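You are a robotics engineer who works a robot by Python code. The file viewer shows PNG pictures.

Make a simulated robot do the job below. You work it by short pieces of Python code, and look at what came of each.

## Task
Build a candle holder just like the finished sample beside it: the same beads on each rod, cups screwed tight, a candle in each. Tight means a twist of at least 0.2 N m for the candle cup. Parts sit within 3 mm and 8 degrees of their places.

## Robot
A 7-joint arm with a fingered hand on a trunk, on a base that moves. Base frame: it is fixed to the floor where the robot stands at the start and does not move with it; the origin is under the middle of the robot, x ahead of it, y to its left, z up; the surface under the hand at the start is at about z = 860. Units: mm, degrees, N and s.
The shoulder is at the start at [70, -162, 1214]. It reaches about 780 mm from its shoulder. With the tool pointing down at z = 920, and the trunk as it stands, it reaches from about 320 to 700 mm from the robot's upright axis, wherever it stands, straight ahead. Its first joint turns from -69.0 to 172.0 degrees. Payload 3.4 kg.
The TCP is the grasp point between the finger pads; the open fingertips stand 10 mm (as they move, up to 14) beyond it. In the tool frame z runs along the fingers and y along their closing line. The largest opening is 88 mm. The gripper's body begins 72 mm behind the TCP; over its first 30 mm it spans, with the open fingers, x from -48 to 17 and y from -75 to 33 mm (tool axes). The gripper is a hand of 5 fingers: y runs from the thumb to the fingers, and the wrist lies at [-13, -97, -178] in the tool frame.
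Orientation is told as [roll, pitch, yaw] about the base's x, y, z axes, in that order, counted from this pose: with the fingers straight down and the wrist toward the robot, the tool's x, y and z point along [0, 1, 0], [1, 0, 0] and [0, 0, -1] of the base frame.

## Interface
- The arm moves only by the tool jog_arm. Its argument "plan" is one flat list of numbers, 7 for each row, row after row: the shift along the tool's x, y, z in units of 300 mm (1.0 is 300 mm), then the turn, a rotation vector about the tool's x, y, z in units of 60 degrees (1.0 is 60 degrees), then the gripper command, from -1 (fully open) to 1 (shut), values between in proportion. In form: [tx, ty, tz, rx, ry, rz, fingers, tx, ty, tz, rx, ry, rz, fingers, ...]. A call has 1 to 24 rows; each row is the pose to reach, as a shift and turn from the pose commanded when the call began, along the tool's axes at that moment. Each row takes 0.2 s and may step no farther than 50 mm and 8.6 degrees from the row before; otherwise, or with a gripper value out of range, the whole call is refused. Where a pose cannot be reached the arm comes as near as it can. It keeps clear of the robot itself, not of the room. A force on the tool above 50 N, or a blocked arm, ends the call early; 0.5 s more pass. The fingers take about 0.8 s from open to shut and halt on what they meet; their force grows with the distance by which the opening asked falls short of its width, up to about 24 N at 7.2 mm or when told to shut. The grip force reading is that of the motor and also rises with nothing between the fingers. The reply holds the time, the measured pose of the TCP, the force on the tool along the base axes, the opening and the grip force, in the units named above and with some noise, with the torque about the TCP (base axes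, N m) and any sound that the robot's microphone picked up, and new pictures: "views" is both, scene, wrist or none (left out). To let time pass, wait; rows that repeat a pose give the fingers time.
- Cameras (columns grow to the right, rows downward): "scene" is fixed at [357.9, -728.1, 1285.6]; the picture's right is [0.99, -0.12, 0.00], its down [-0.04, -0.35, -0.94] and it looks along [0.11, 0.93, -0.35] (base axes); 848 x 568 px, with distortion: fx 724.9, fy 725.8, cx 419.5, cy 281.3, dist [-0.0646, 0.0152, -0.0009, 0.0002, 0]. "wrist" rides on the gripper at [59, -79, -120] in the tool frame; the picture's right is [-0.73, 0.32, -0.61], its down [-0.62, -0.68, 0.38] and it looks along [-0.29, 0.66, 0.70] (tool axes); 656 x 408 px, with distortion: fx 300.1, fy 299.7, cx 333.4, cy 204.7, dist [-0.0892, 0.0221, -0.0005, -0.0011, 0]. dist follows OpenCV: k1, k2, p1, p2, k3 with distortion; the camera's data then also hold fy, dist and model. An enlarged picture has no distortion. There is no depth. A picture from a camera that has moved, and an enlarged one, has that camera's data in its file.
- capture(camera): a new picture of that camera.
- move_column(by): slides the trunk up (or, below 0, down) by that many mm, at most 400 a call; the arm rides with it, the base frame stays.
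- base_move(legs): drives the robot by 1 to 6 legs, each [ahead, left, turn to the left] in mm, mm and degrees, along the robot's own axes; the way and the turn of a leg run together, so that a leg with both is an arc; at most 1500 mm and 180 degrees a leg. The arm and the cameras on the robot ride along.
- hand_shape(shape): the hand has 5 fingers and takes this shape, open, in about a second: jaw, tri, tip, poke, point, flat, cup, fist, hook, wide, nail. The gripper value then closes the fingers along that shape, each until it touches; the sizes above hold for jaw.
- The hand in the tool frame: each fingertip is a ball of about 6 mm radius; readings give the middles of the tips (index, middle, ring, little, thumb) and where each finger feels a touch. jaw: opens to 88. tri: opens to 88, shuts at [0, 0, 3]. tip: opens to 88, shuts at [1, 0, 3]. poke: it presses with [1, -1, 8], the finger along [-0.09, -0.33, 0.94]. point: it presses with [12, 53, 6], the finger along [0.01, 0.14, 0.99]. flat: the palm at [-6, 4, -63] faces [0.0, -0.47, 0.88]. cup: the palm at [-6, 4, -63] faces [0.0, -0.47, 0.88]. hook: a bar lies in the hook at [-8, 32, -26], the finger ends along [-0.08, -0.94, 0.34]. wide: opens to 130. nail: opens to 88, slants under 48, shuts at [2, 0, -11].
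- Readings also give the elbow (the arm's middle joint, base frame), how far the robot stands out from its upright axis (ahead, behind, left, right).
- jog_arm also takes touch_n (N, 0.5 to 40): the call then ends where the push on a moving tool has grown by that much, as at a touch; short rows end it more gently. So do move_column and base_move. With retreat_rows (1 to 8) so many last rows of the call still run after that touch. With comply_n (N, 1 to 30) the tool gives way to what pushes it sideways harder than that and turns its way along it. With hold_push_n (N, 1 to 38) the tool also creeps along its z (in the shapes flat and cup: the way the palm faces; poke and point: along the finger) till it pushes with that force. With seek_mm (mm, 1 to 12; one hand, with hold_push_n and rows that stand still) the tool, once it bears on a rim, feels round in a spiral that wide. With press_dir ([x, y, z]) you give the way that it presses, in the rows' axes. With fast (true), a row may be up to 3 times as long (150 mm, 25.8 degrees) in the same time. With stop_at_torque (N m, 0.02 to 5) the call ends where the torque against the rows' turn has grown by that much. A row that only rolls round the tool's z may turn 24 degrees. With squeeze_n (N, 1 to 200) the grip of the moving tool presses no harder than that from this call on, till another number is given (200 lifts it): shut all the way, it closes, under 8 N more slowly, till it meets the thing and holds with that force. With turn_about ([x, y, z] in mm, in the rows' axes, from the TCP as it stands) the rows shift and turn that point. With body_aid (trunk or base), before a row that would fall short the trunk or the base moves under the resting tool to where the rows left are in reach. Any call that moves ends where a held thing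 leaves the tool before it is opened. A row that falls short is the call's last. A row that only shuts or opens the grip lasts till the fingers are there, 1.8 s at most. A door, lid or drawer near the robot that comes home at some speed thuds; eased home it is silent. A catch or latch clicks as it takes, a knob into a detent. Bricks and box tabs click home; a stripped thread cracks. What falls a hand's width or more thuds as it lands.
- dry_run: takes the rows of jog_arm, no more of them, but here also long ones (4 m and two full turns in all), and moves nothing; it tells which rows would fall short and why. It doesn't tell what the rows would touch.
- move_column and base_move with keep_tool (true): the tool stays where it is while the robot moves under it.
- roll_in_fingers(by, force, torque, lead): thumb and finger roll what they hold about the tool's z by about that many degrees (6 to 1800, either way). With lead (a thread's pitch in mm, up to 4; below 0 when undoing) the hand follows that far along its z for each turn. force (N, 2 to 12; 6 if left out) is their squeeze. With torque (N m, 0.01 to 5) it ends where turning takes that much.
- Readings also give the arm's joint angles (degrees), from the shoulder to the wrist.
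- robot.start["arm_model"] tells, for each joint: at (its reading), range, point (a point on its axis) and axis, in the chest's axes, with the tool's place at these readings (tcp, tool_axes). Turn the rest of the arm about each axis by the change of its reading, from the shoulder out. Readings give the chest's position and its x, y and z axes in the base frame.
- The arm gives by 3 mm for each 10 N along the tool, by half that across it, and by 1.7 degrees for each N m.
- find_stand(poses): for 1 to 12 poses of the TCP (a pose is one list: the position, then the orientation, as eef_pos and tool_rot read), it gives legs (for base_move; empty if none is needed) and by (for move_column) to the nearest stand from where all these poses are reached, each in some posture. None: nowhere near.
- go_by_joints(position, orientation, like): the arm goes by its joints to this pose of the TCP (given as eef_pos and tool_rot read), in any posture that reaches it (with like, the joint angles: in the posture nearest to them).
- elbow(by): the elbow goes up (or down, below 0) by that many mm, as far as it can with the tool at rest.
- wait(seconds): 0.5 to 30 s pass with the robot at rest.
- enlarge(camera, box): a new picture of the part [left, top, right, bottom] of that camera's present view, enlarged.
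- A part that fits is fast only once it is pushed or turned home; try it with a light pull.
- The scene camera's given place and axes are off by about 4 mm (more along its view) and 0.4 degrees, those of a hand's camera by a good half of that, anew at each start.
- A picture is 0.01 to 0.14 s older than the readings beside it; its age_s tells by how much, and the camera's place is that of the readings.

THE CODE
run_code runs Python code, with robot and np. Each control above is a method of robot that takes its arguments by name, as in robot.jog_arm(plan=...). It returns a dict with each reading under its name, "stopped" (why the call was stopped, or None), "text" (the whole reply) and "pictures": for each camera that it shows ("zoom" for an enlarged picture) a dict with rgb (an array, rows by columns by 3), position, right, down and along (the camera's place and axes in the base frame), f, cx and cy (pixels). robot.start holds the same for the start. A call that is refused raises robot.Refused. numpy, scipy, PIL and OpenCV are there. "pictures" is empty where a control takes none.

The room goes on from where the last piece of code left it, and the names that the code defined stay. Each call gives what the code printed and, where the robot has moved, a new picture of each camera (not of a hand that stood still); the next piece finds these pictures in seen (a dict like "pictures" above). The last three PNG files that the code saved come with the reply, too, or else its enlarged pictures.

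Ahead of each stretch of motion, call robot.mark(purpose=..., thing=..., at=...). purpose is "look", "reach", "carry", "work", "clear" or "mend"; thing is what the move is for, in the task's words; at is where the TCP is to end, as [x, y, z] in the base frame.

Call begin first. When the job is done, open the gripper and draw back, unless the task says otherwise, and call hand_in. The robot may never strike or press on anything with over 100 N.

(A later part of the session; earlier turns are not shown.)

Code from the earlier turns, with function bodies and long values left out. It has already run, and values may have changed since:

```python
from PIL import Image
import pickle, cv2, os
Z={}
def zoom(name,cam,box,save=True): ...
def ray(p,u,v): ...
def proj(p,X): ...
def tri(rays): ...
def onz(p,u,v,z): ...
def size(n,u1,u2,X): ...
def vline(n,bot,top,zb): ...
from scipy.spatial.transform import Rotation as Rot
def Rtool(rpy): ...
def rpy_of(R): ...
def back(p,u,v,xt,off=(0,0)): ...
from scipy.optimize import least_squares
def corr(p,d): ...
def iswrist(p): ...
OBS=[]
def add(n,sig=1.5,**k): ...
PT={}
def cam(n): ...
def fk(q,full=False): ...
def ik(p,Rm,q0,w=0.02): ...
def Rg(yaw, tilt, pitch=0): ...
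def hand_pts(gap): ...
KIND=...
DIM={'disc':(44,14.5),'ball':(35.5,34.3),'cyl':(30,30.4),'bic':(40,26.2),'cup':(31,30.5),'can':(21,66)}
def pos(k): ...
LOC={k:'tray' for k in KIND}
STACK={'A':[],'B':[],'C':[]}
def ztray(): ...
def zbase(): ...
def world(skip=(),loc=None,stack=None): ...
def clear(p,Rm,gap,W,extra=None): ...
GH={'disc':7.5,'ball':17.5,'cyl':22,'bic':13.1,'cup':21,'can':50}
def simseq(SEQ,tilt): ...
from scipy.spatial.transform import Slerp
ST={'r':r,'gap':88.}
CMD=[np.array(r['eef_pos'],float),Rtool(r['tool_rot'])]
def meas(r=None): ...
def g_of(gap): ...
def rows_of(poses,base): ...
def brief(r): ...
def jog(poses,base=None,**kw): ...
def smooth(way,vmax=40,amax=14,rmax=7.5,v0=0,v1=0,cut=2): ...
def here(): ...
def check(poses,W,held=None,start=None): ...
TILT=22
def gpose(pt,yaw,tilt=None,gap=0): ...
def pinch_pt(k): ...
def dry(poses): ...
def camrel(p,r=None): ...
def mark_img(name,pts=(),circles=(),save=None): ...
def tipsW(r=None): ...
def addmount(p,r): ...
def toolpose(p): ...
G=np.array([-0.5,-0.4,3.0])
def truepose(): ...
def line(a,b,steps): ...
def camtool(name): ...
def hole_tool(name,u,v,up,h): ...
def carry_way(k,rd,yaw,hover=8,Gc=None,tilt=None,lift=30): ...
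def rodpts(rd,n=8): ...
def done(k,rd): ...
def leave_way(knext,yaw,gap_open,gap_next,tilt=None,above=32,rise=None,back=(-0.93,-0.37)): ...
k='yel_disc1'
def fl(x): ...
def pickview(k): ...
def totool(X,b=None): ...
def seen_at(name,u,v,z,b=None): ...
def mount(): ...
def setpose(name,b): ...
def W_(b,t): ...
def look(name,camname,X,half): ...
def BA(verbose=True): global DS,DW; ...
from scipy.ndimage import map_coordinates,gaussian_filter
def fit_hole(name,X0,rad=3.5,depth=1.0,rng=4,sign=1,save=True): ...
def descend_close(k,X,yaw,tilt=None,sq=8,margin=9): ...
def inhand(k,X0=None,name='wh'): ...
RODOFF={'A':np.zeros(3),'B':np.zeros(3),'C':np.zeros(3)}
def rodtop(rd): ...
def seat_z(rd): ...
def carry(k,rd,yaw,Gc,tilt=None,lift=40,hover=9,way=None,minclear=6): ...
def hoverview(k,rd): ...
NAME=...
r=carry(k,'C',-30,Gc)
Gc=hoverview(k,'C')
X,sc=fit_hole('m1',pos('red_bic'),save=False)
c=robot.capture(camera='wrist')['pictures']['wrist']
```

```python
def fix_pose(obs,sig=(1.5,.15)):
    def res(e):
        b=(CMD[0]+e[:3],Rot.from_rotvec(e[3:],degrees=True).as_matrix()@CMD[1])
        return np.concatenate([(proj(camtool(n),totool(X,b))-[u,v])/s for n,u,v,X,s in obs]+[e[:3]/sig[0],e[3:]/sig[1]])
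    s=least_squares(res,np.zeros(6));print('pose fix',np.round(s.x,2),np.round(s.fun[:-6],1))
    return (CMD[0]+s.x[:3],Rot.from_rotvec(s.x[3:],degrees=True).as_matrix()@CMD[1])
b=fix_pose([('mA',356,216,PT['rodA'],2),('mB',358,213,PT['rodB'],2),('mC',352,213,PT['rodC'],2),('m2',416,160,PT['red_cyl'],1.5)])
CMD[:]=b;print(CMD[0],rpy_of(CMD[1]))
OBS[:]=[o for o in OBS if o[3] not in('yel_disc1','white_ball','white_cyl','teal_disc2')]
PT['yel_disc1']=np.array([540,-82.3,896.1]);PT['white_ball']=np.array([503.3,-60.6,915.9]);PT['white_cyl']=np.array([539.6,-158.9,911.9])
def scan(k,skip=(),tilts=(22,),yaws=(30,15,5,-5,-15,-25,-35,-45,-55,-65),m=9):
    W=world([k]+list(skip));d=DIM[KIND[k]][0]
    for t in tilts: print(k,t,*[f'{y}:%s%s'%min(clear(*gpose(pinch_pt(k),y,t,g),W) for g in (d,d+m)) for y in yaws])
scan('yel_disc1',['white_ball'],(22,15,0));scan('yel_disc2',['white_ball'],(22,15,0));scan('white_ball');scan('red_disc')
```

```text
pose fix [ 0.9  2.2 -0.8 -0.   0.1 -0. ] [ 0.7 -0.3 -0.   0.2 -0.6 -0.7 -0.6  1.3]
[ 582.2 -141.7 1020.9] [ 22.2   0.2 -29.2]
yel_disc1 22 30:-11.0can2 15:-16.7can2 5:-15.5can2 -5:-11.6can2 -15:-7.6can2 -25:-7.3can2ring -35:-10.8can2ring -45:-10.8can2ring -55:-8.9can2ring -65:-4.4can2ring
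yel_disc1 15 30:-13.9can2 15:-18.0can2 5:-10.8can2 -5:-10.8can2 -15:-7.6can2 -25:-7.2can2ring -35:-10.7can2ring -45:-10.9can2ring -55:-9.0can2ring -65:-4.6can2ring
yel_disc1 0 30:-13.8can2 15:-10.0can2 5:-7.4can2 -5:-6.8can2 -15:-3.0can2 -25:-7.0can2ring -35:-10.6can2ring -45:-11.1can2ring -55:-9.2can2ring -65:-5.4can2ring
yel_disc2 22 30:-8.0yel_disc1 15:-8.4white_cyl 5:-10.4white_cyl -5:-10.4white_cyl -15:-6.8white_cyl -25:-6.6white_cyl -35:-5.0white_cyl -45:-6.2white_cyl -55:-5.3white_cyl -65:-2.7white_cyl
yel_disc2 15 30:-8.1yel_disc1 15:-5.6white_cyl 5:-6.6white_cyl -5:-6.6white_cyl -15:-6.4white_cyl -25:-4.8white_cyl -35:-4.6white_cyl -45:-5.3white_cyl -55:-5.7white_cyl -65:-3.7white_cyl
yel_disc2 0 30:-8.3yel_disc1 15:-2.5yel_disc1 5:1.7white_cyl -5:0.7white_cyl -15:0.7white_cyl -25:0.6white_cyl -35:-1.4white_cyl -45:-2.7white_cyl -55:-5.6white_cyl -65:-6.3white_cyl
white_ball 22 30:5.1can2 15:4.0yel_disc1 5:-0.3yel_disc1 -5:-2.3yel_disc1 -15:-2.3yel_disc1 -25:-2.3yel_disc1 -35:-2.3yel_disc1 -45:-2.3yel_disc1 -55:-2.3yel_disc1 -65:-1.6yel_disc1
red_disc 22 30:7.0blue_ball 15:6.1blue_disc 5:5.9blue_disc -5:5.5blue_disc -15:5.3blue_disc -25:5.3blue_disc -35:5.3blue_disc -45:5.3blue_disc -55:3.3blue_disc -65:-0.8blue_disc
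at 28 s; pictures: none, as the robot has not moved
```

```python
scan('yel_disc1',['white_ball'],(22,18),yaws=(-65,-70,-75,-80,-85,-90,-95))
scan('yel_disc2',['white_ball'],(22,),yaws=(-65,-70,-75,-80,-85,-90,-95))
scan('white_ball',tilts=(22,),yaws=(10,15,20,25,30,35,40))
q0=np.array(r['joint angles'])
for y in (-65,-70,-75,-80,-85):
    p=gpose(pinch_pt('yel_disc1'),y,22);q,e=ik(p[0],p[1],q0);print(y,q,round(e,1),robot.find_stand(poses=[fl(p[0])+fl(rpy_of(p[1]))])['text'][:150])
for y in (15,20,25):
    p=gpose(pinch_pt('white_ball'),y,22);q,e=ik(p[0],p[1],q0);print(y,q,round(e,1))
```

```text
yel_disc1 22 -65:-4.4can2ring -70:-1.8can2ring -75:0.9can2ring -80:3.7can2ring -85:3.8yel_disc2 -90:0.9yel_disc2 -95:-1.9yel_disc2
yel_disc1 18 -65:-4.5can2ring -70:-1.9can2ring -75:0.8can2ring -80:3.6can2ring -85:4.3yel_disc2 -90:1.5yel_disc2 -95:-1.3yel_disc2
yel_disc2 22 -65:-2.7white_cyl -70:-0.9white_cyl -75:1.1white_cyl -80:3.4white_cyl -85:4.7yel_disc1 -90:1.9yel_disc1 -95:-0.9yel_disc1
white_ball 22 10:1.7yel_disc1 15:4.0yel_disc1 20:6.3yel_disc1 25:8.4yel_disc1 30:5.1can2 35:2.7can2 40:2.1can2
-65 [ 100.3    9.6 -140.2   99.  -122.6   70.5   -2.7] 0.0 legs: []
by: 0.0
-70 [ 100.7    7.  -141.1   96.8 -117.5   71.    -0.2] 0.0 legs: []
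by: 0.0
-75 [ 100.8    4.8 -141.8   94.3 -112.5   71.5    1.7] 0.0 legs: []
by: 0.0
-80 [ 100.8    2.7 -142.3   91.5 -107.5   72.2    3.3] 0.0 legs: []
by: 0.0
-85 [ 100.6    0.9 -142.8   88.6 -102.6   73.     4.5] 0.0 legs: []
by: 0.0
15 [  65.3   47.1  -87.6  105.7 -129.9   40.5 -117.2] 0.0
20 [  69.1   47.   -92.1  103.4 -122.3   35.9 -125.5] 0.0
25 [  72.8   46.5  -96.7  100.8 -113.1   31.9 -135.5] 0.0
at 28 s; pictures: scene, wrist
```

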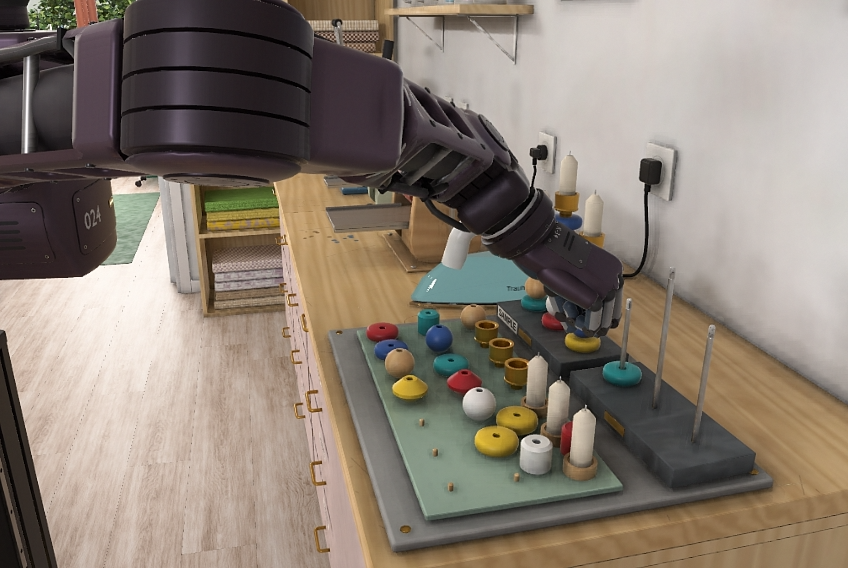

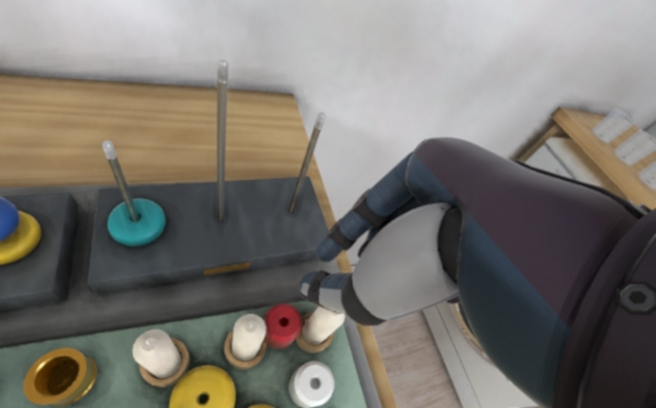

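```python
k='red_disc';YAW=-18
robot.mark(purpose='reach',thing=NAME[k],at=fl(pinch_pt(k)))
pre=gpose(pinch_pt(k)+[0,0,32],YAW,gap=58)
leg=smooth([here(),gpose([490,10,1005],-23,gap=58),gpose(pinch_pt(k)+[6,-14,88],YAW,gap=58),pre],amax=12)
d=dry(leg);print(check(leg,world()),d);assert 'every row' in d
r=jog(leg)
def pickview(k):
    look('wp','wrist',pos(k),90);X,sc=fit_hole('wp',pos(k));print('seen-model',X-pos(k),round(sc,2));return X
X=pickview(k)
```

```text
(np.float64(15.9), 'teal_cyl', 12) every row is in reach
t 31.8 pos [413.9, 158.5, 921.8] rot [21.9, 0.0, -18.2] F [0.2, -0.5, 0.1] T [0.0, -0.03, 0.01] gap 59.3 grip 0.0  
  | joints allow a turn about the tool's z of: [360.0, -30.0]
  tips [-0.3, 33.6, 3.9] [0.0, -35.2, 3.5] q [93.1, -7.0, -119.2, 108.8, -137.3, 80.3, -23.7]
  meas-cmd [-0.4 -2.4 -1.8] [-0.1  0.  -0.2]
seen-model [1.  1.7 0. ] 0.99
at 32 s; pictures: scene, wrist, wp.png
```

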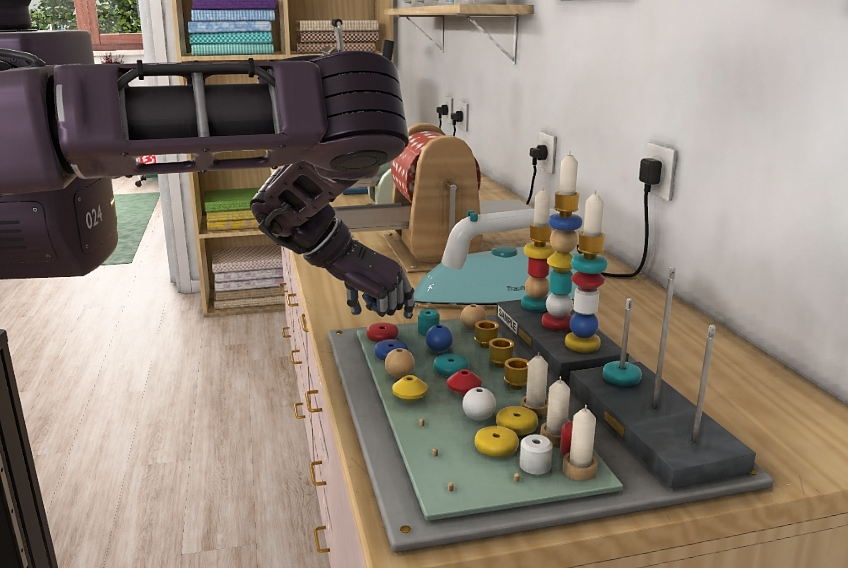

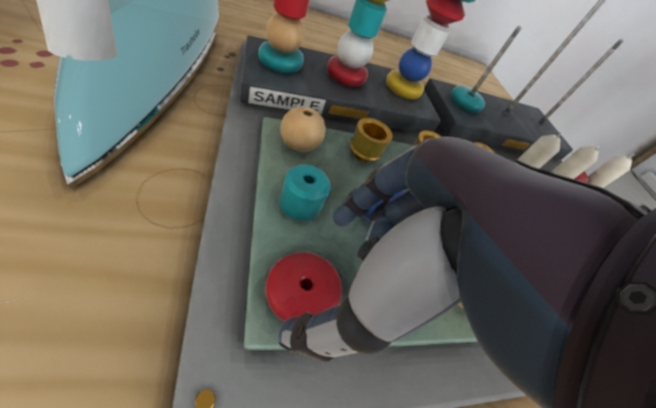

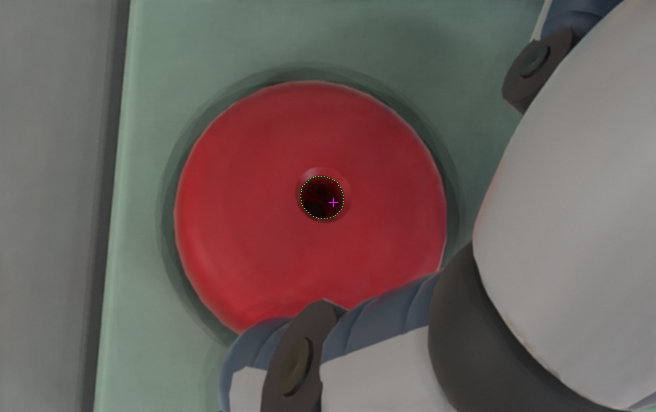

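```python
look('sp','scene',CMD[0],71);tl=[[0,34.5,3],[0,-35.2,3]];mark_img('sp',[W_(CMD,t) for t in tl]);print(proj(cam('sp'),np.array([W_(CMD,t) for t in tl])),Z['sp']['f'])
def holeobs(ks):
    out=[]
    for j in ks:
        look('t_'+j,'wrist',pos(j),55);X,sc=fit_hole('t_'+j,pos(j),save=False);u,v=proj(cam('t_'+j),X);print(j,X-pos(j),round(sc,2))
        if sc>.6: out.append(('t_'+j,u,v,pos(j),3))
    return out
b=fix_pose(holeobs(['red_disc','teal_cyl','wood2']))
c=robot.capture(camera='wrist')['pictures']['wrist'];print(toolpose(c)[0]-CMD[0])
Image.open('sp.png').save('sp2.png')
```

```text
[[578.3 307.5]
 [275.9 283.9]] 4318.6
red_disc [1.  1.7 0. ] 1.0
teal_cyl [1.9 2.2 0. ] 0.98
wood2 [2.3 2.3 0. ] 0.94
pose fix [-0.4 -2.1 -1.4  0.   0.  -0.1] [-0.5 -0.3  0.5  0.6  0.4  0. ]
[-0.9 -2.6 -2.3]
at 32 s; pictures: sp.png, sp2.png
```

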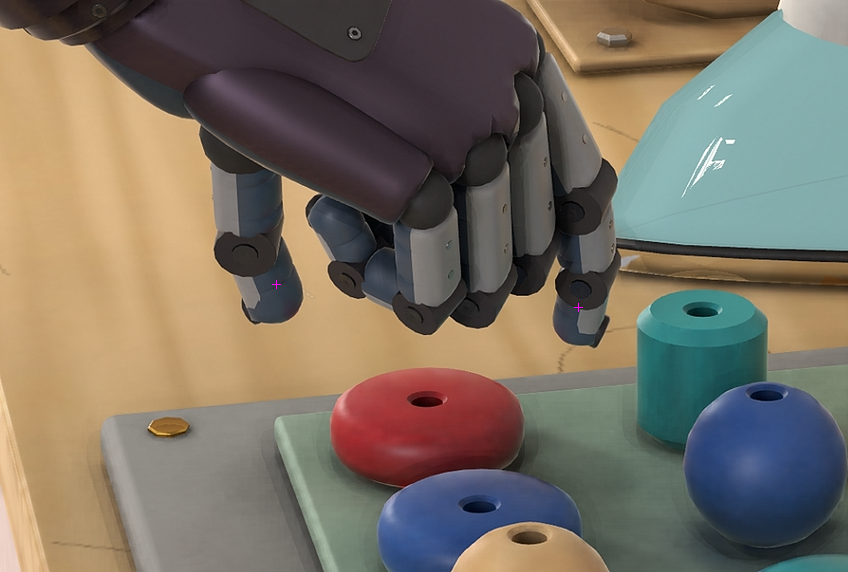

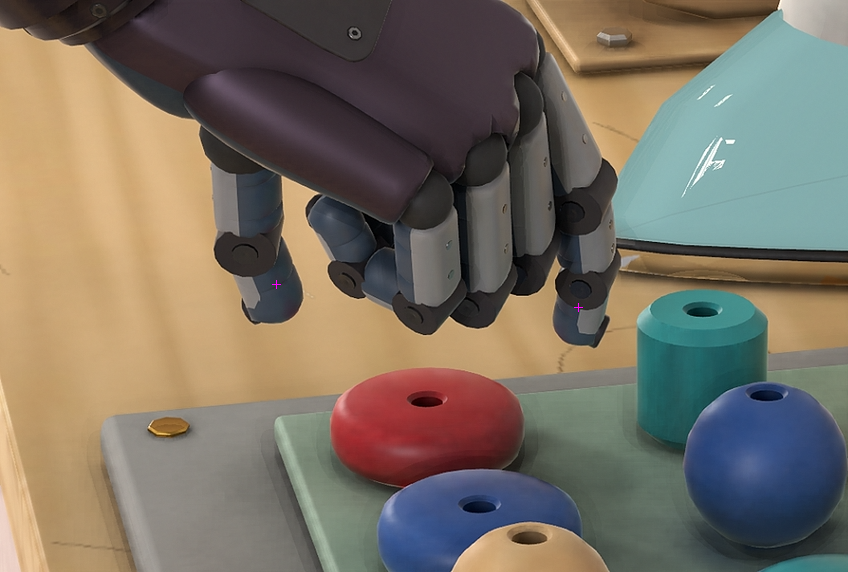

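```python
CMD[0]=CMD[0]+np.array([-0.5,-2.2,-1.6]);setpose('wp',CMD);X,sc=fit_hole('wp',pos(k),save=False);print(X-pos(k))
GH['disc']=7.4
r=descend_close(k,X,YAW,sq=6)
Gc=inhand(k)
robot.mark(purpose='carry',thing=NAME[k],at=fl(np.r_[rodtop('B')[:2],seat_z('B')+7]))
a=here();r=jog([(a[0]+[0,0,d],a[1],0) for d in (2.5,7,13)])
Gc=inhand(k,name='wh2')
look('sp','scene',CMD[0],71);mark_img('sp',[],[(W_(CMD,Gc),22)])
```

```text
[-0.2 -0.2  0. ]
clear (np.float64(5.0), 'blue_disc', 3)
t 34.0 pos [415.1, 161.7, 891.7] rot [22.0, -0.1, -18.2] F [1.6, 0.0, 2.0] T [-0.04, -0.06, -0.01] gap 41.8 grip 4.6  
  | touch: [[-0.9, 22.9, 8.0], -, -, -, -]
  | joints allow a turn about the tool's z of: [360.0, -30.0]
  tips [-0.4, 23.1, 3.8] [0.8, -32.2, 3.4] q [87.0, -7.2, -120.7, 105.0, -142.3, 80.5, -24.6]
  meas-cmd [1.  0.9 0.4] [-0.  -0.1 -0.2]
in hand [-0.4 -3.1  3. ] score 1.0
t 35.2 pos [412.4, 162.8, 904.2] rot [21.9, 0.0, -18.2] F [0.1, 0.0, 0.1] T [0.02, 0.02, 0.02] gap 35.3 grip 6.1  
  | touch: [[0.7, 17.2, 4.9], -, -, -, [-0.7, -26.2, 2.9]]
  | joints allow a turn about the tool's z of: [360.0, -30.0]
  tips [0.3, 21.3, 4.2] [0.3, -30.3, 2.4] q [88.5, -6.9, -119.2, 106.5, -140.7, 81.3, -25.1]
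  meas-cmd [-1.7  2.  -0.1] [-0.1  0.  -0.2]
in hand [-0.6 -4.3  2.9] score 0.94
at 35 s; pictures: scene, wrist, wh.png, wh2.png, sp.png
```

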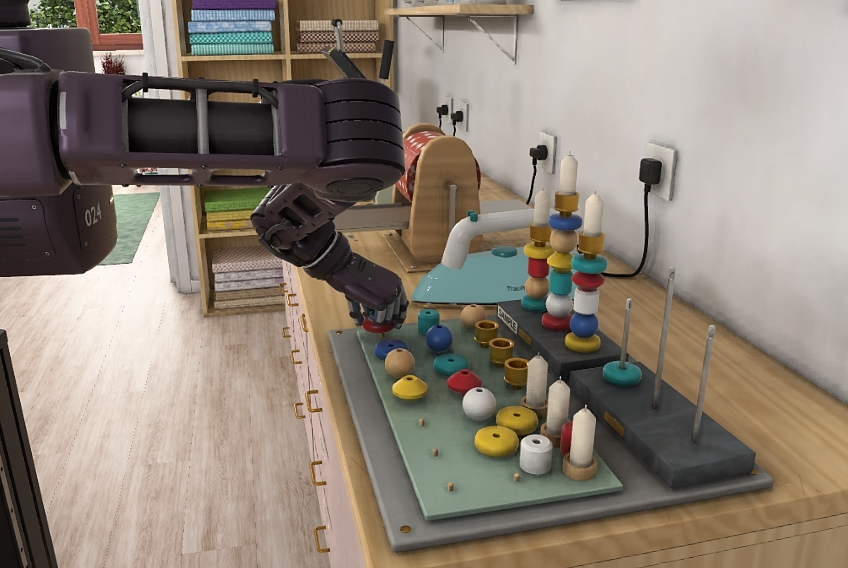

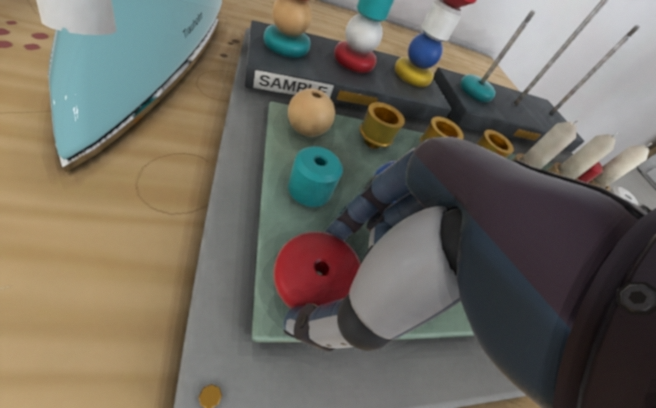

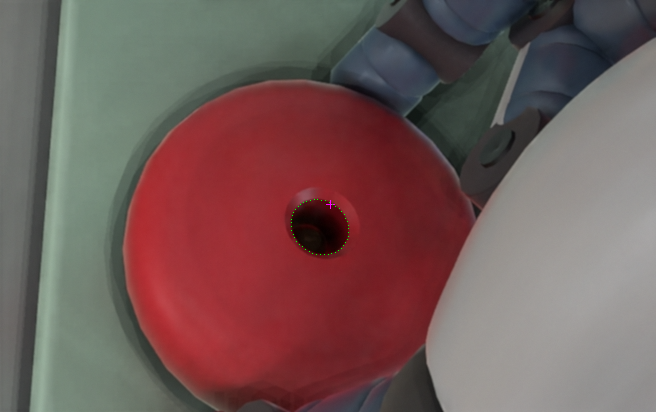

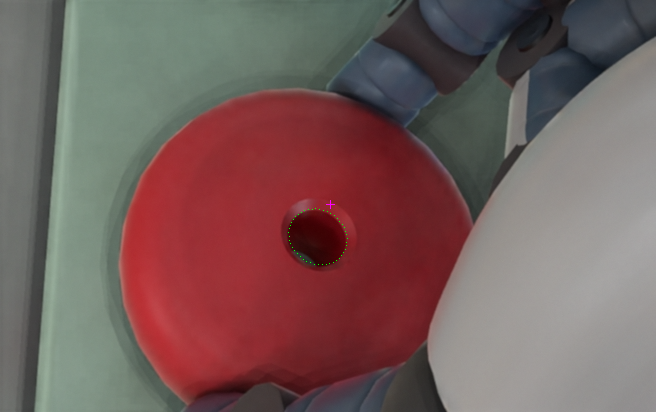

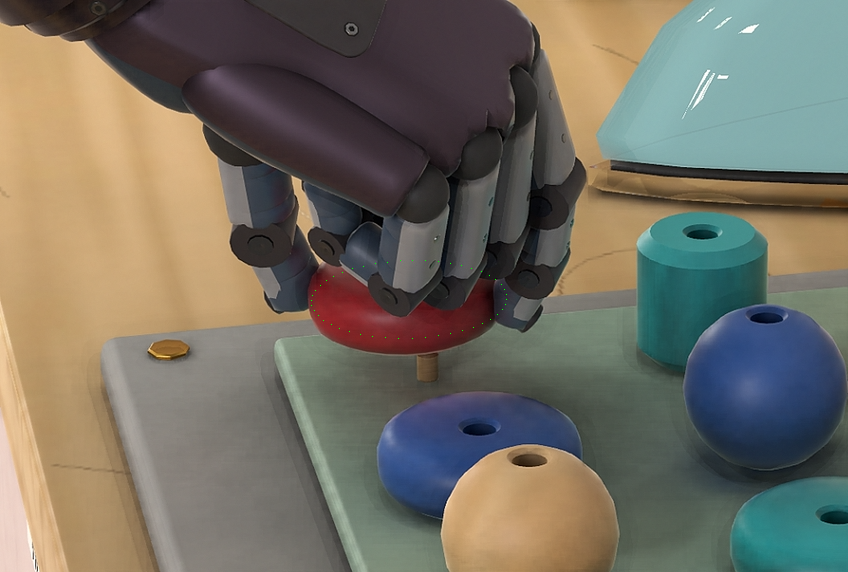

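```python
r=robot.wait(seconds=1.5);ST['r']=r;brief(r)
Gc=inhand(k,name='wh2')
```

```text
t 36.7 pos [412.7, 162.6, 904.0] rot [21.9, 0.0, -18.2] F [0.2, -1.2, -0.6] T [0.01, 0.01, -0.02] gap 34.9 grip 6.1  
  | mean force: [0.01, 0.13, -0.27]
  | touch: [[0.2, 16.9, 5.0], -, -, -, [-1.1, -25.5, 2.2]]
  tips [0.3, 21.3, 4.2] [0.3, -30.3, 2.4] q [88.5, -6.9, -119.2, 106.5, -140.7, 81.3, -25.1]
in hand [-0.6 -4.1  3. ] score 0.95
at 37 s; pictures: scene, wrist, wh2.png
```

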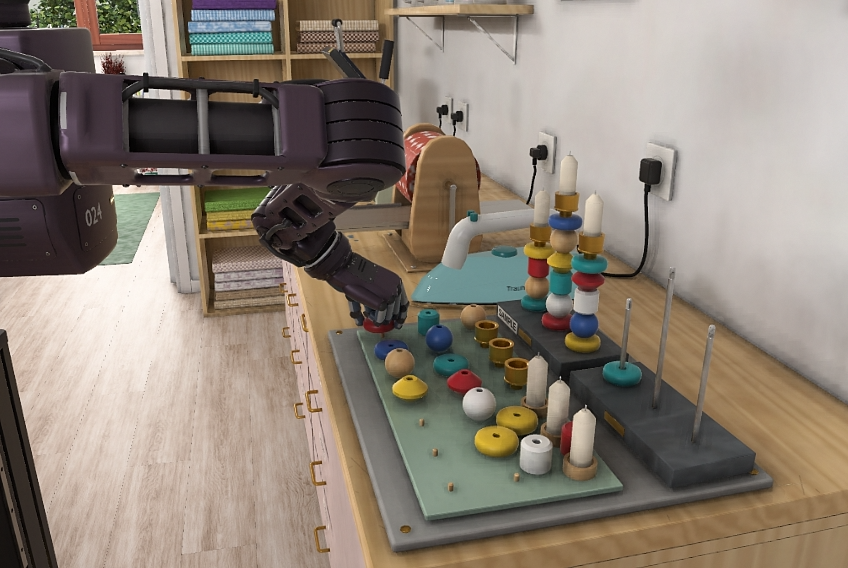

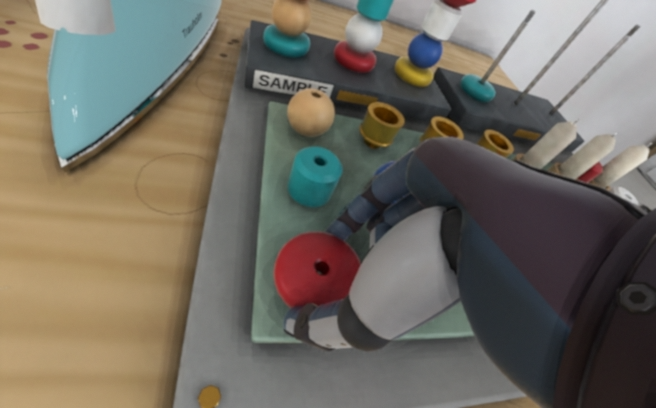

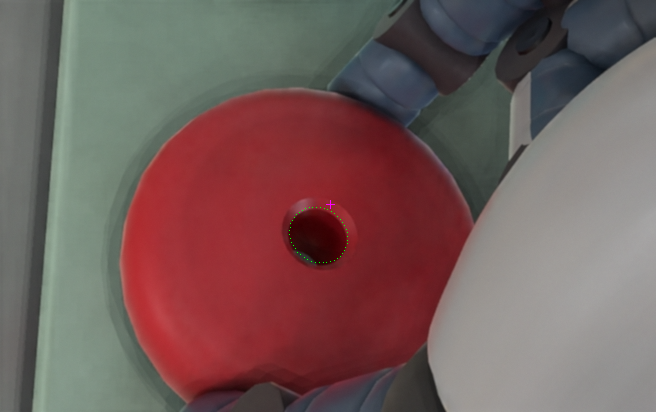

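```python
def blend(w=0.4):
    c=robot.capture(camera='wrist')['pictures']['wrist'];e=(toolpose(c)[0]+meas()[0])/2-CMD[0];print('  readings-cmd',e);CMD[0]=CMD[0]+w*e
def carry_way(k,rd,yaw,hover=9,Gc=None,tilt=None,lift=25,via=None):
    Gc=G if Gc is None else Gc
    Rm=Rg(yaw,TILT if tilt is None else tilt);end=rodtop(rd)+[0,0,GH[KIND[k]]+hover]
    a=here();c0=a[0]+a[1]@Gc;e=(end-Rm@Gc,Rm,0)
    m2=end+[-50,-5,14] if via is None else np.array(via,float)
    sl=Slerp([0,1],Rot.from_matrix([a[1],Rm]))
    m1=c0+(m2-c0)*.3;m1[2]=max(985,c0[2]+60,m1[2])
    return [a,(a[0]+[0,0,lift],a[1],0),(m1-sl(.35).as_matrix()@Gc,sl(.35).as_matrix(),0),(m2-Rm@Gc,Rm,0),(e[0]+[0,0,12],Rm,0),e]
def carry(k,rd,yaw,Gc,minclear=6,**kw):
    leg=smooth(carry_way(k,rd,yaw,Gc=Gc,**kw),amax=10,vmax=36)
    c=check(leg[2:],world([k]),held=k,start=leg[1]);c0=check(leg[:2],world([k]),held=k);d=dry(leg);print(c0,c,d)
    assert c[0]>=minclear and 'every row' in d
    r=jog(leg);assert not r['stopped'];return r
r=carry(k,'B',-40,Gc);blend();Gc=hoverview(k,'B')
```

```text
(np.float64(13.3), 'blue_disc', 0) (np.float64(9.0), 'rodB', 13) every row is in reach
t 40.8 pos [690.2, -89.9, 1075.8] rot [21.8, -0.1, -40.0] F [0.0, -0.3, -0.1] T [0.0, -0.03, 0.01] gap 34.9 grip 6.0  
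  | touch: [[-0.6, 17.4, 4.0], -, -, -, [-0.9, -24.6, 1.8]]
  | joints allow a turn about the tool's z of: [40.0, -50.0]
  tips [0.3, 21.3, 4.2] [0.3, -30.3, 2.4] q [109.0, 19.1, -120.1, 69.6, -106.2, 56.8, -72.4]
  meas-cmd [-1.9  1.3  0.6] [-0.2  0.1 -0. ]
  readings-cmd [-2.1  1.6  1. ]
in hand [-0.5 -4.   3. ] score 0.91
axis err [-0.7  0.7 16.8]
at 41 s; pictures: scene, wrist, wh.png, sh.png
```

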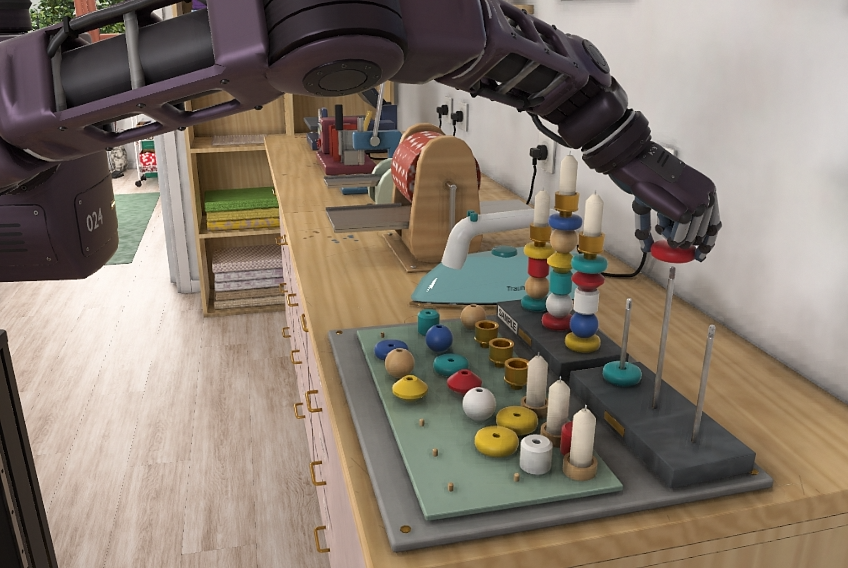

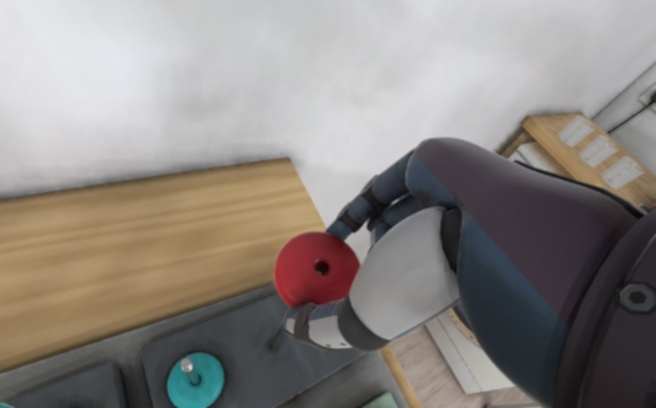

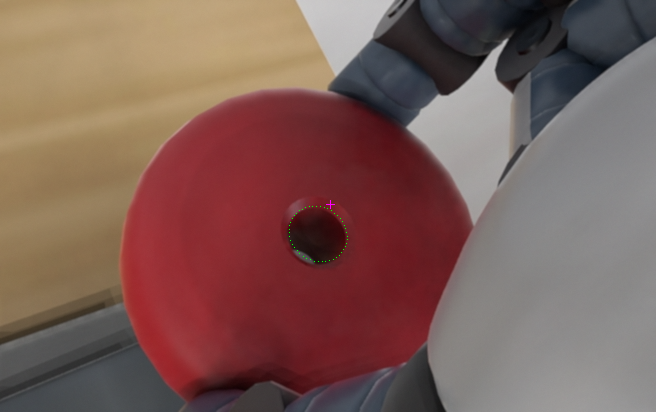

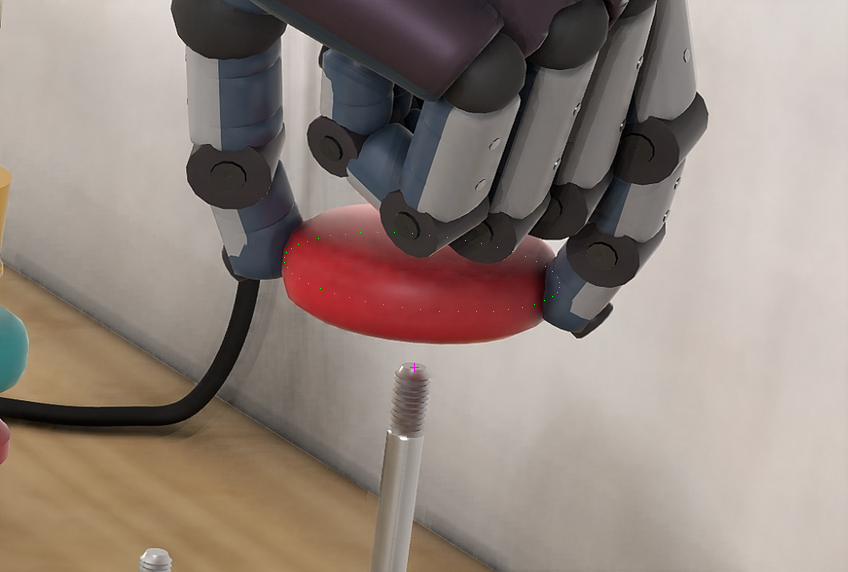

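```python
look('mA','wrist',PT['rodA'],55);mark_img('mA',[PT['rodA']]);print(proj(cam('mA'),PT['rodA']),Z['mA']['f'])
look('mB','wrist',PT['rodB0'],55);mark_img('mB',[PT['rodB0']+[0,0,z] for z in (0,20,40,60)]);print(proj(cam('mB'),PT['rodB0']))
```

```text
[338.5 201.9] 1543.4
[335.2 203.1]
at 41 s; pictures: mA.png, mB.png
```

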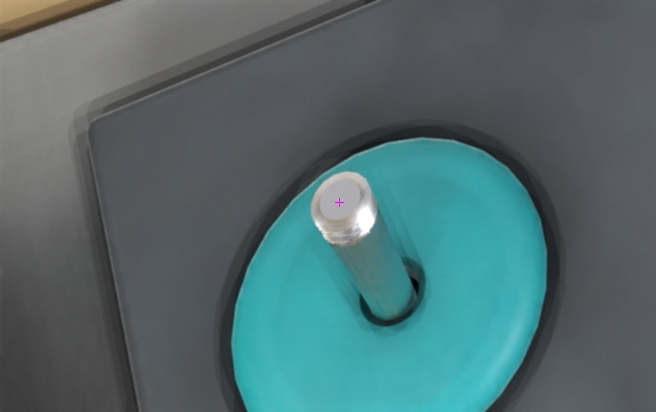

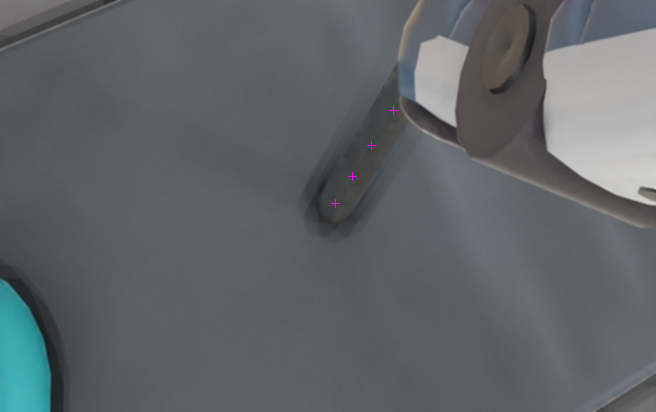

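```python
def thread(k,rd,Gc,above=0.8,touch=3):
    a=here();c=W_(CMD,Gc);gh=GH[KIND[k]];t=rodtop(rd)
    p0=a[0]+np.r_[t[:2]-c[:2],0];h0=c[2]-gh-t[2];D=c[2]-gh-seat_z(rd)-above
    ds=[max(h0-5,0),max(h0-1,1),h0+3,h0+8];ds+=list(np.linspace(ds[-1],D,max(2,int((D-ds[-1])/9))+1)[1:])
    ds=sorted(d for d in ds if d<=D+1e-6)
    poses=[(p0-[0,0,d],a[1],0) for d in ds]
    dd=DIM[KIND[k]][0]
    print('clear',check([(poses[-1][0],a[1],dd)],world([k,'rod'+rd]+STACK[rd]),start=(a[0],a[1],dd)),clear(poses[-1][0],a[1],dd,[w for w in world() if w[0]=='rod'+rd]),dry(poses))
    r=jog(poses,touch_n=touch)
    print('underside over seat',W_(CMD,Gc)[2]-gh-seat_z(rd))
    return r
r=thread(k,'B',Gc)
look('sh','scene',CMD[0]+[0,0,10],90);mark_img('sh',[],[(W_(CMD,Gc),22)])
```

```text
clear (np.float64(12.2), 'rodC', 0) (np.float64(7.6), 'rodB') every row is in reach
t 48.1 pos [691.7, -91.5, 907.6] rot [21.8, 0.0, -40.0] F [-1.6, -0.2, 0.2] T [-0.03, -0.05, -0.01] gap 35.0 grip 6.5  
  | touch: [[0.2, 16.8, 4.4], -, -, -, [-1.0, -26.2, 2.3]]
  | joints allow a turn about the tool's z of: [40.0, -90.0]
  tips [-0.1, 20.0, 3.7] [0.3, -30.3, 2.4] q [89.5, 15.0, -124.1, 60.7, -122.7, 45.4, -59.5]
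  meas-cmd [-0.2 -0.3 -0.5] [-0.1  0.1  0. ]
underside over seat 0.7999999999979082
at 48 s; pictures: scene, wrist, sh.png
```

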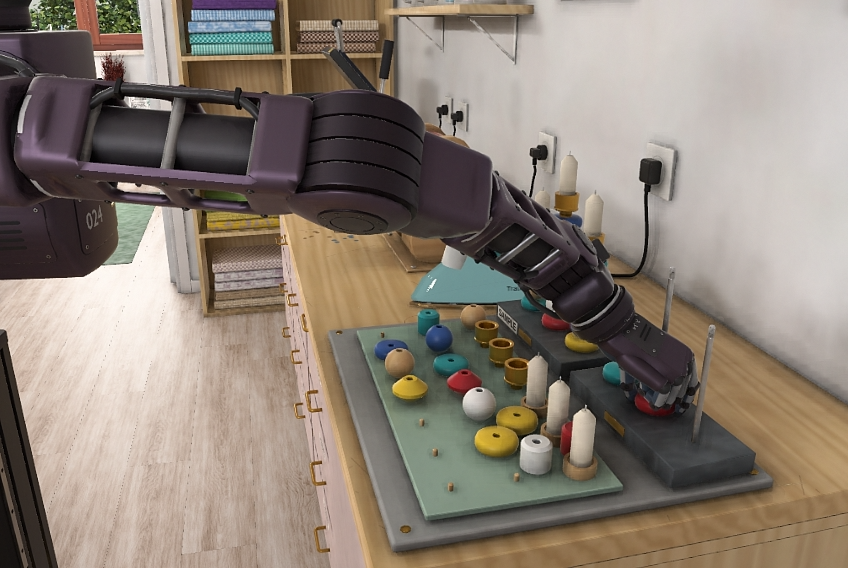

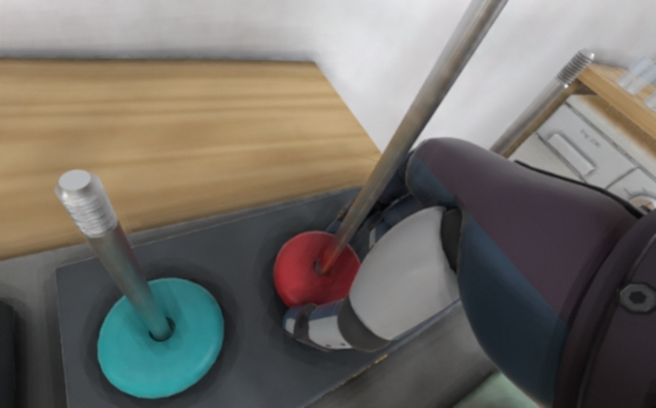

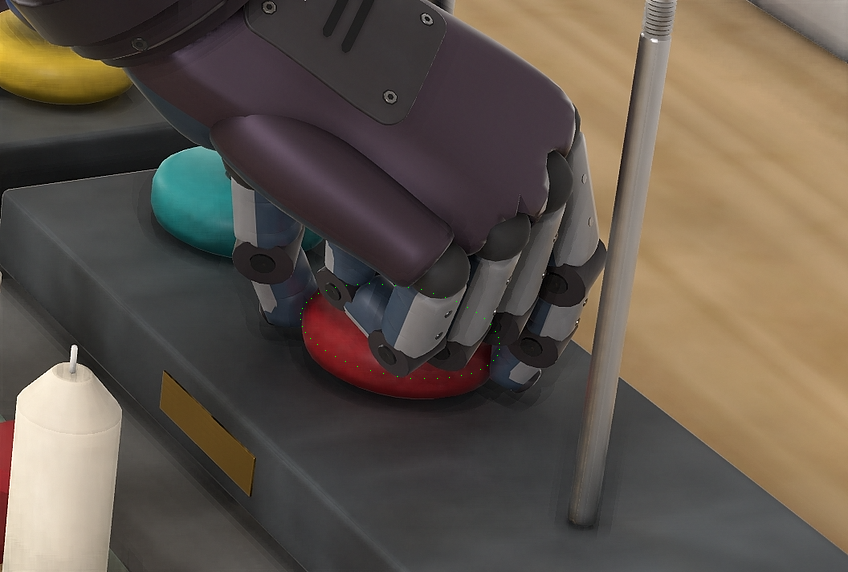

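```python
def leave_and_reach(kprev,rd,knext,yaw,tilt=None,minclear=5,purpose='reach',margin=14,above=32,**kw):
    if LOC[kprev]=='tray': done(kprev,rd)
    go=DIM[KIND[kprev]][0]+12;gn=DIM[KIND[knext]][0]+margin
    way=leave_way(knext,yaw,go,gn,tilt=tilt,above=above,**kw);leg=smooth(way,amax=12)
    c=check(leg,world([kprev]),start=way[0]);c2=check(leg[2:],world(),start=leg[1]);d=dry(leg);print(c,c2,d)
    assert min(c[0],c2[0])>=minclear and 'every row' in d
    robot.mark(purpose='clear',thing=NAME[kprev],at=fl(CMD[0]));jog([way[0]])
    robot.mark(purpose=purpose,thing=NAME[knext],at=fl(pinch_pt(knext)));r=jog(leg);assert not r['stopped']
    blend();return r
r=leave_and_reach('red_disc','B','white_ball',21,above=38)
k='white_ball';YAW=21;X=pickview(k)
```

```text
(np.float64(7.6), 'rodB', 0) (np.float64(13.1), 'rodB', 0) every row is in reach
t 53.3 pos [691.8, -91.2, 907.9] rot [21.8, -0.1, -40.0] F [-0.1, 0.3, -0.2] T [0.0, -0.02, 0.01] gap 60.4 grip 0.0  
  | mean force: [0.09, -0.09, 0.08]
  | joints allow a turn about the tool's z of: [40.0, -90.0]
  tips [0.3, 33.4, 3.8] [0.7, -35.2, 2.7] q [89.6, 15.0, -124.2, 60.7, -122.7, 45.4, -59.4]
  meas-cmd [-0.1 -0.  -0.2] [-0.2  0.1 -0. ]
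t 56.7 pos [503.8, -59.6, 941.0] rot [21.9, 0.1, 20.8] F [-0.8, -0.5, 0.0] T [0.01, 0.01, -0.01] gap 50.1 grip 0.0  
  | joints allow a turn about the tool's z of: [130.0, -10.0]
  tips [0.0, 29.9, 4.1] [0.0, -31.5, 4.0] q [98.4, 43.5, -123.7, 107.4, -120.0, 23.0, -109.0]
  meas-cmd [-0.1  1.5  1.6] [-0.1  0.1 -0.2]
  readings-cmd [0.3 0.5 1.2]
seen-model [-0.3  0.2  0. ] 0.76
at 57 s; pictures: scene, wrist, wp.png
```

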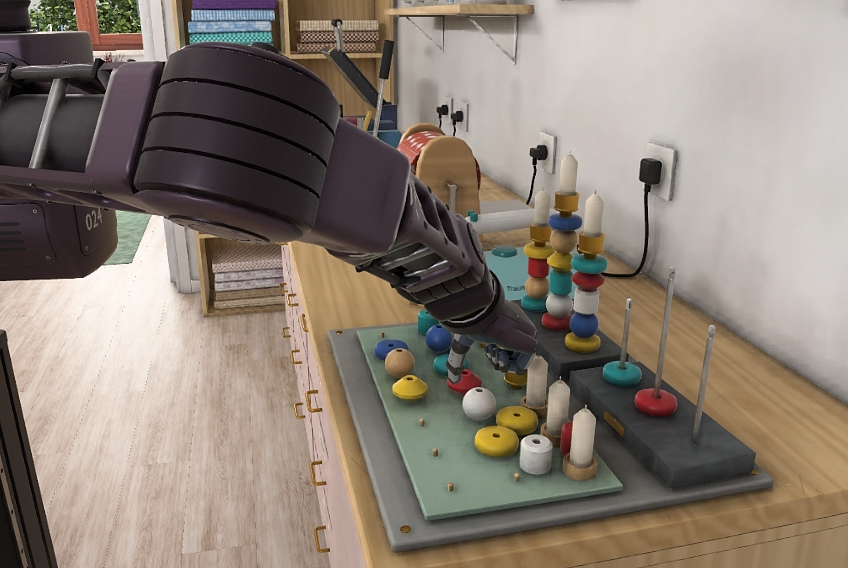

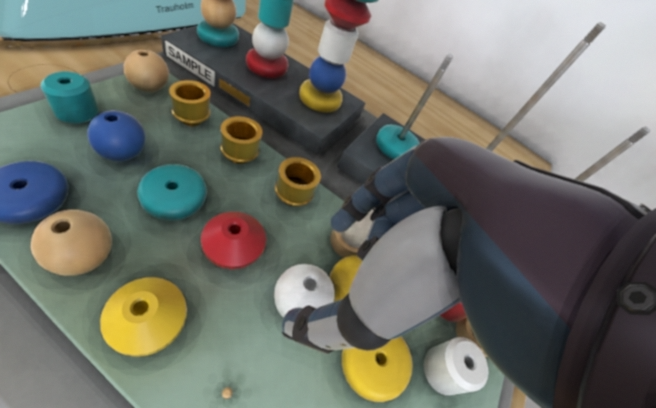

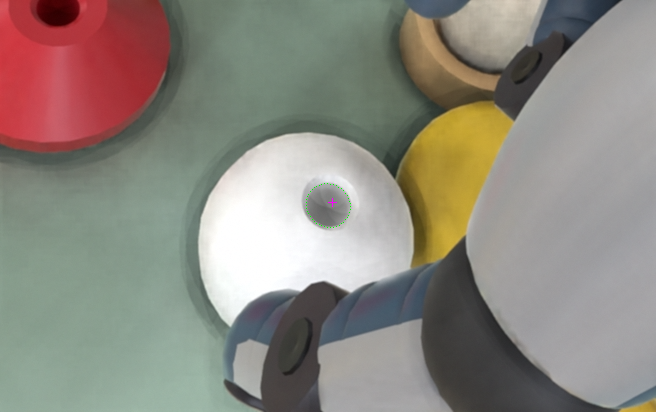

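```python
GH['ball']=17.0;GH['disc']=7.9
r=descend_close(k,X,YAW,sq=6)
Gc=inhand(k)
```

```text
clear (np.float64(6.8), 'yel_disc1', 3)
t 59.2 pos [502.9, -59.3, 899.8] rot [21.9, 0.1, 20.7] F [0.4, -0.5, -0.2] T [0.04, -0.01, 0.02] gap 30.0 grip 5.7  
  | touch: [[0.5, 17.9, 3.7], -, -, -, [-1.0, -17.0, 3.2]]
  | joints allow a turn about the tool's z of: [140.0, -20.0]
  tips [0.1, 20.7, 2.4] [0.6, -21.0, 2.7] q [90.3, 43.0, -120.8, 104.2, -127.8, 22.2, -106.3]
  meas-cmd [-0.7  1.6 -1.1] [-0.1  0.1 -0.3]
in hand [-0.7  0.1  2.9] score 0.56
at 59 s; pictures: scene, wrist, wh.png
```

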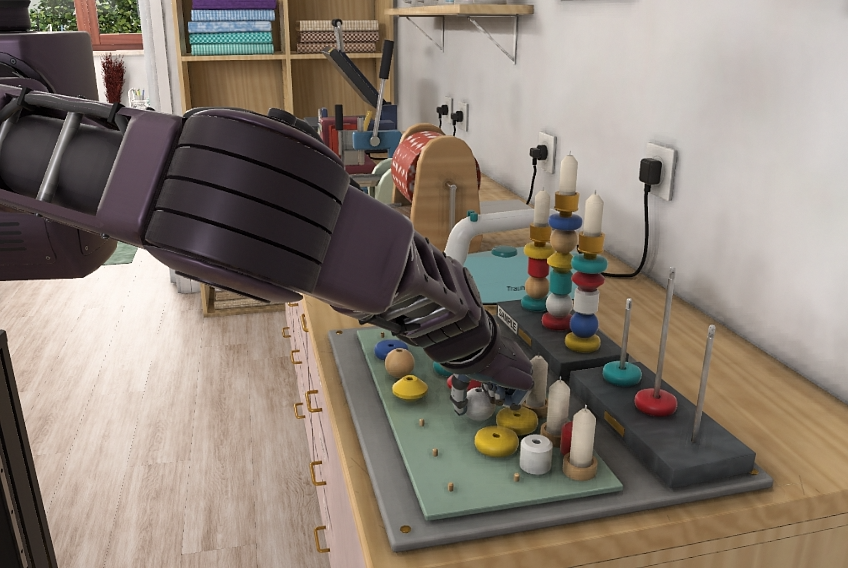

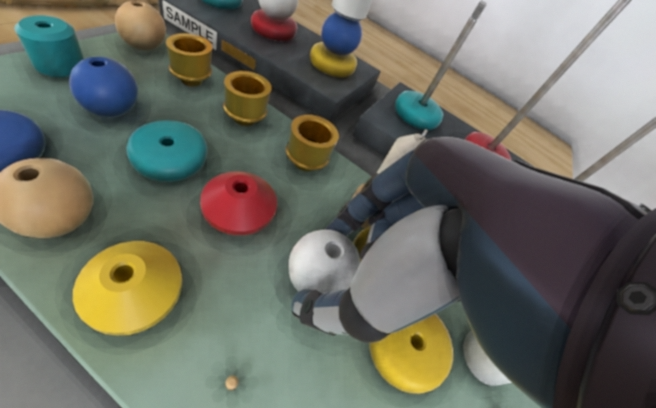

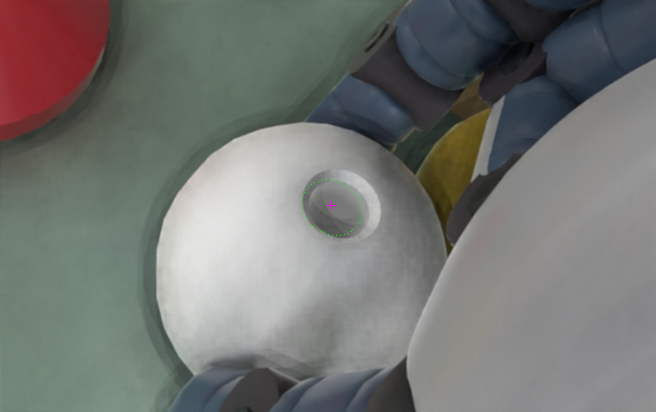

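```python
from scipy.spatial import ConvexHull
tt=np.linspace(-np.pi/2,np.pi/2,13)
PROF={'disc':[(14.4+7.6*np.cos(t),7.6+7.6*np.sin(t)) for t in tt],
 'ball':[(17.75*np.cos(t),17.5+17.75*np.sin(t)) for t in np.linspace(-1.33,1.33,21)],
 'cyl':[(12,0),(15,3),(15,28),(12,31)],'bic':[(8.3,0),(20,11.3),(20,15.7),(8.3,27)],
 'cup':[(16.3,9),(16.3,10.5),(15.5,31.5)],'can':[(10.5,0),(10.5,57),(4.5,67)]}
def outline(c,kind,B,ax=(0,0,1),n=90):
    ax=np.array(ax,float);ax/=np.linalg.norm(ax);e1=np.cross([0,1,0],ax);e1/=np.linalg.norm(e1);e2=np.cross(ax,e1)
    an=np.linspace(0,2*np.pi,48,endpoint=False);U=np.outer(np.cos(an),e1)+np.outer(np.sin(an),e2)
    uv=proj(c,np.vstack([B+ax*z+U*rr for rr,z in PROF[kind]]));h=uv[ConvexHull(uv).vertices];h=np.vstack([h,h[:1]])
    s=np.r_[0,np.cumsum(np.linalg.norm(np.diff(h,axis=0),axis=1))];t=np.linspace(0,s[-1],n,endpoint=False)
    pts=np.c_[np.interp(t,s,h[:,0]),np.interp(t,s,h[:,1])];tg=np.roll(pts,-1,0)-np.roll(pts,1,0);tg/=np.linalg.norm(tg,axis=1)[:,None]
    return pts,np.c_[tg[:,1],-tg[:,0]]
def fit_outline(name,kind,B,ax=(0,0,1),rng=16,draw=True):
    """image shift (px) that lays the model's outline on the picture's edges"""
    im=gaussian_filter(Z[name]['rgb'].astype(float),(1,1,0));pts,nr=outline(cam(name),kind,B,ax)
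    def samp(p): return np.stack([map_coordinates(im[...,i],[p[...,1],p[...,0]],order=1,mode='nearest') for i in range(3)],-1)
    sh=np.array([(i,j) for i in np.arange(-rng,rng+.1,1) for j in np.arange(-rng,rng+.1,1)])
    Pp=pts[None]+sh[:,None];g=np.linalg.norm(samp(Pp+nr*1.5)-samp(Pp-nr*1.5),axis=-1);sc=np.tanh(g/50).mean(1)
    b=sh[sc.argmax()]
    if draw:
        o=np.ascontiguousarray(Z[name]['rgb']).copy()
        for u,v in pts+b: cv2.circle(o,(int(round(u)),int(round(v))),1,(0,255,0),-1)
        Z[name]['draw']=o
    return b,sc.max()
def lift_and_carry(k,rd,yaw,Gc,minclear=6,**kw):
    robot.mark(purpose='carry',thing=NAME[k],at=fl(np.r_[rodtop(rd)[:2],seat_z(rd)+GH[KIND[k]]]))
    a=here();up=[(a[0]+[0,0,d],a[1],0) for d in (2.5,7,14)]
    way=carry_way(k,rd,yaw,Gc=Gc,**kw);way[0]=up[-1];way[1]=(way[1][0]+[0,0,14],way[1][1],0)
    leg=smooth(way,amax=10,vmax=36,v0=6)
    c=check(leg,world([k]),held=k,start=up[-1]);d=dry(up+leg);print(c,d)
    assert c[0]>=minclear and 'every row' in d
    r=jog(up+leg);assert not r['stopped'];blend();return r
def hoverview(k,rd,Gc0=None):
    kd=KIND[k];d,hh=DIM[kd];gh=GH[kd];c0=W_(CMD,G if Gc0 is None else Gc0)
    look('wh','wrist',c0+[0,0,4],80);look('sh','scene',rodtop(rd)+[0,0,18],71)
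    B=c0-[0,0,gh];mid=B+[0,0,hh/2];rays=[]
    for n in('wh','sh'):
        b,sc=fit_outline(n,kd,B,rng=24 if n=='wh' else 16);rays.append(ray(cam(n),*(proj(cam(n),mid)+b)));print(n,b,round(sc,2))
    o,dv=rays[0];Cw=o+dv*(mid[2]-o[2])/dv[2];Ct,e=tri(rays)
    Xh,sc=fit_hole('wh',Cw+[0,0,hh/2],save=False,rng=4)
    print('centre-rod: wrist',Cw-rodtop(rd),'both',Ct-rodtop(rd),'miss',round(sum(e),1),'top hole-centre',(Xh-Cw)[:2],round(sc,2))
    im=Z['wh']['draw']
    for u,v in proj(cam('wh'),np.array([Xh+[3.5*np.cos(a),3.5*np.sin(a),-1] for a in np.linspace(0,6.28,30)])): cv2.circle(im,(int(round(u)),int(round(v))),0,(255,0,255),-1)
    im2=Z['sh']['draw'];u,v=proj(cam('sh'),rodtop(rd));cv2.drawMarker(im2,(int(round(u)),int(round(v))),(255,0,255),cv2.MARKER_CROSS,9,1)
    Image.fromarray(np.hstack([im[:,80:560],im2[60:472,184:664]])).save('hover.png')
    return Cw,Ct,Xh
r=lift_and_carry(k,'B',-38,Gc,lift=45);Cw,Ct,Xh=hoverview(k,'B',Gc)
```

```text
(np.float64(4.5), 'yel_disc1', 0) every row is in reach
Traceback (most recent call last):
  File "code53", line 49, in <module>
    r=lift_and_carry(k,'B',-38,Gc,lift=45);Cw,Ct,Xh=hoverview(k,'B',Gc)
  File "code53", line 33, in lift_and_carry
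    assert c[0]>=minclear and 'every row' in d
           ^^^^^^^^^^^^^^^^^^^^^^^^^^^^^^^^^^^
AssertionError
at 59 s; pictures: scene, wrist
```

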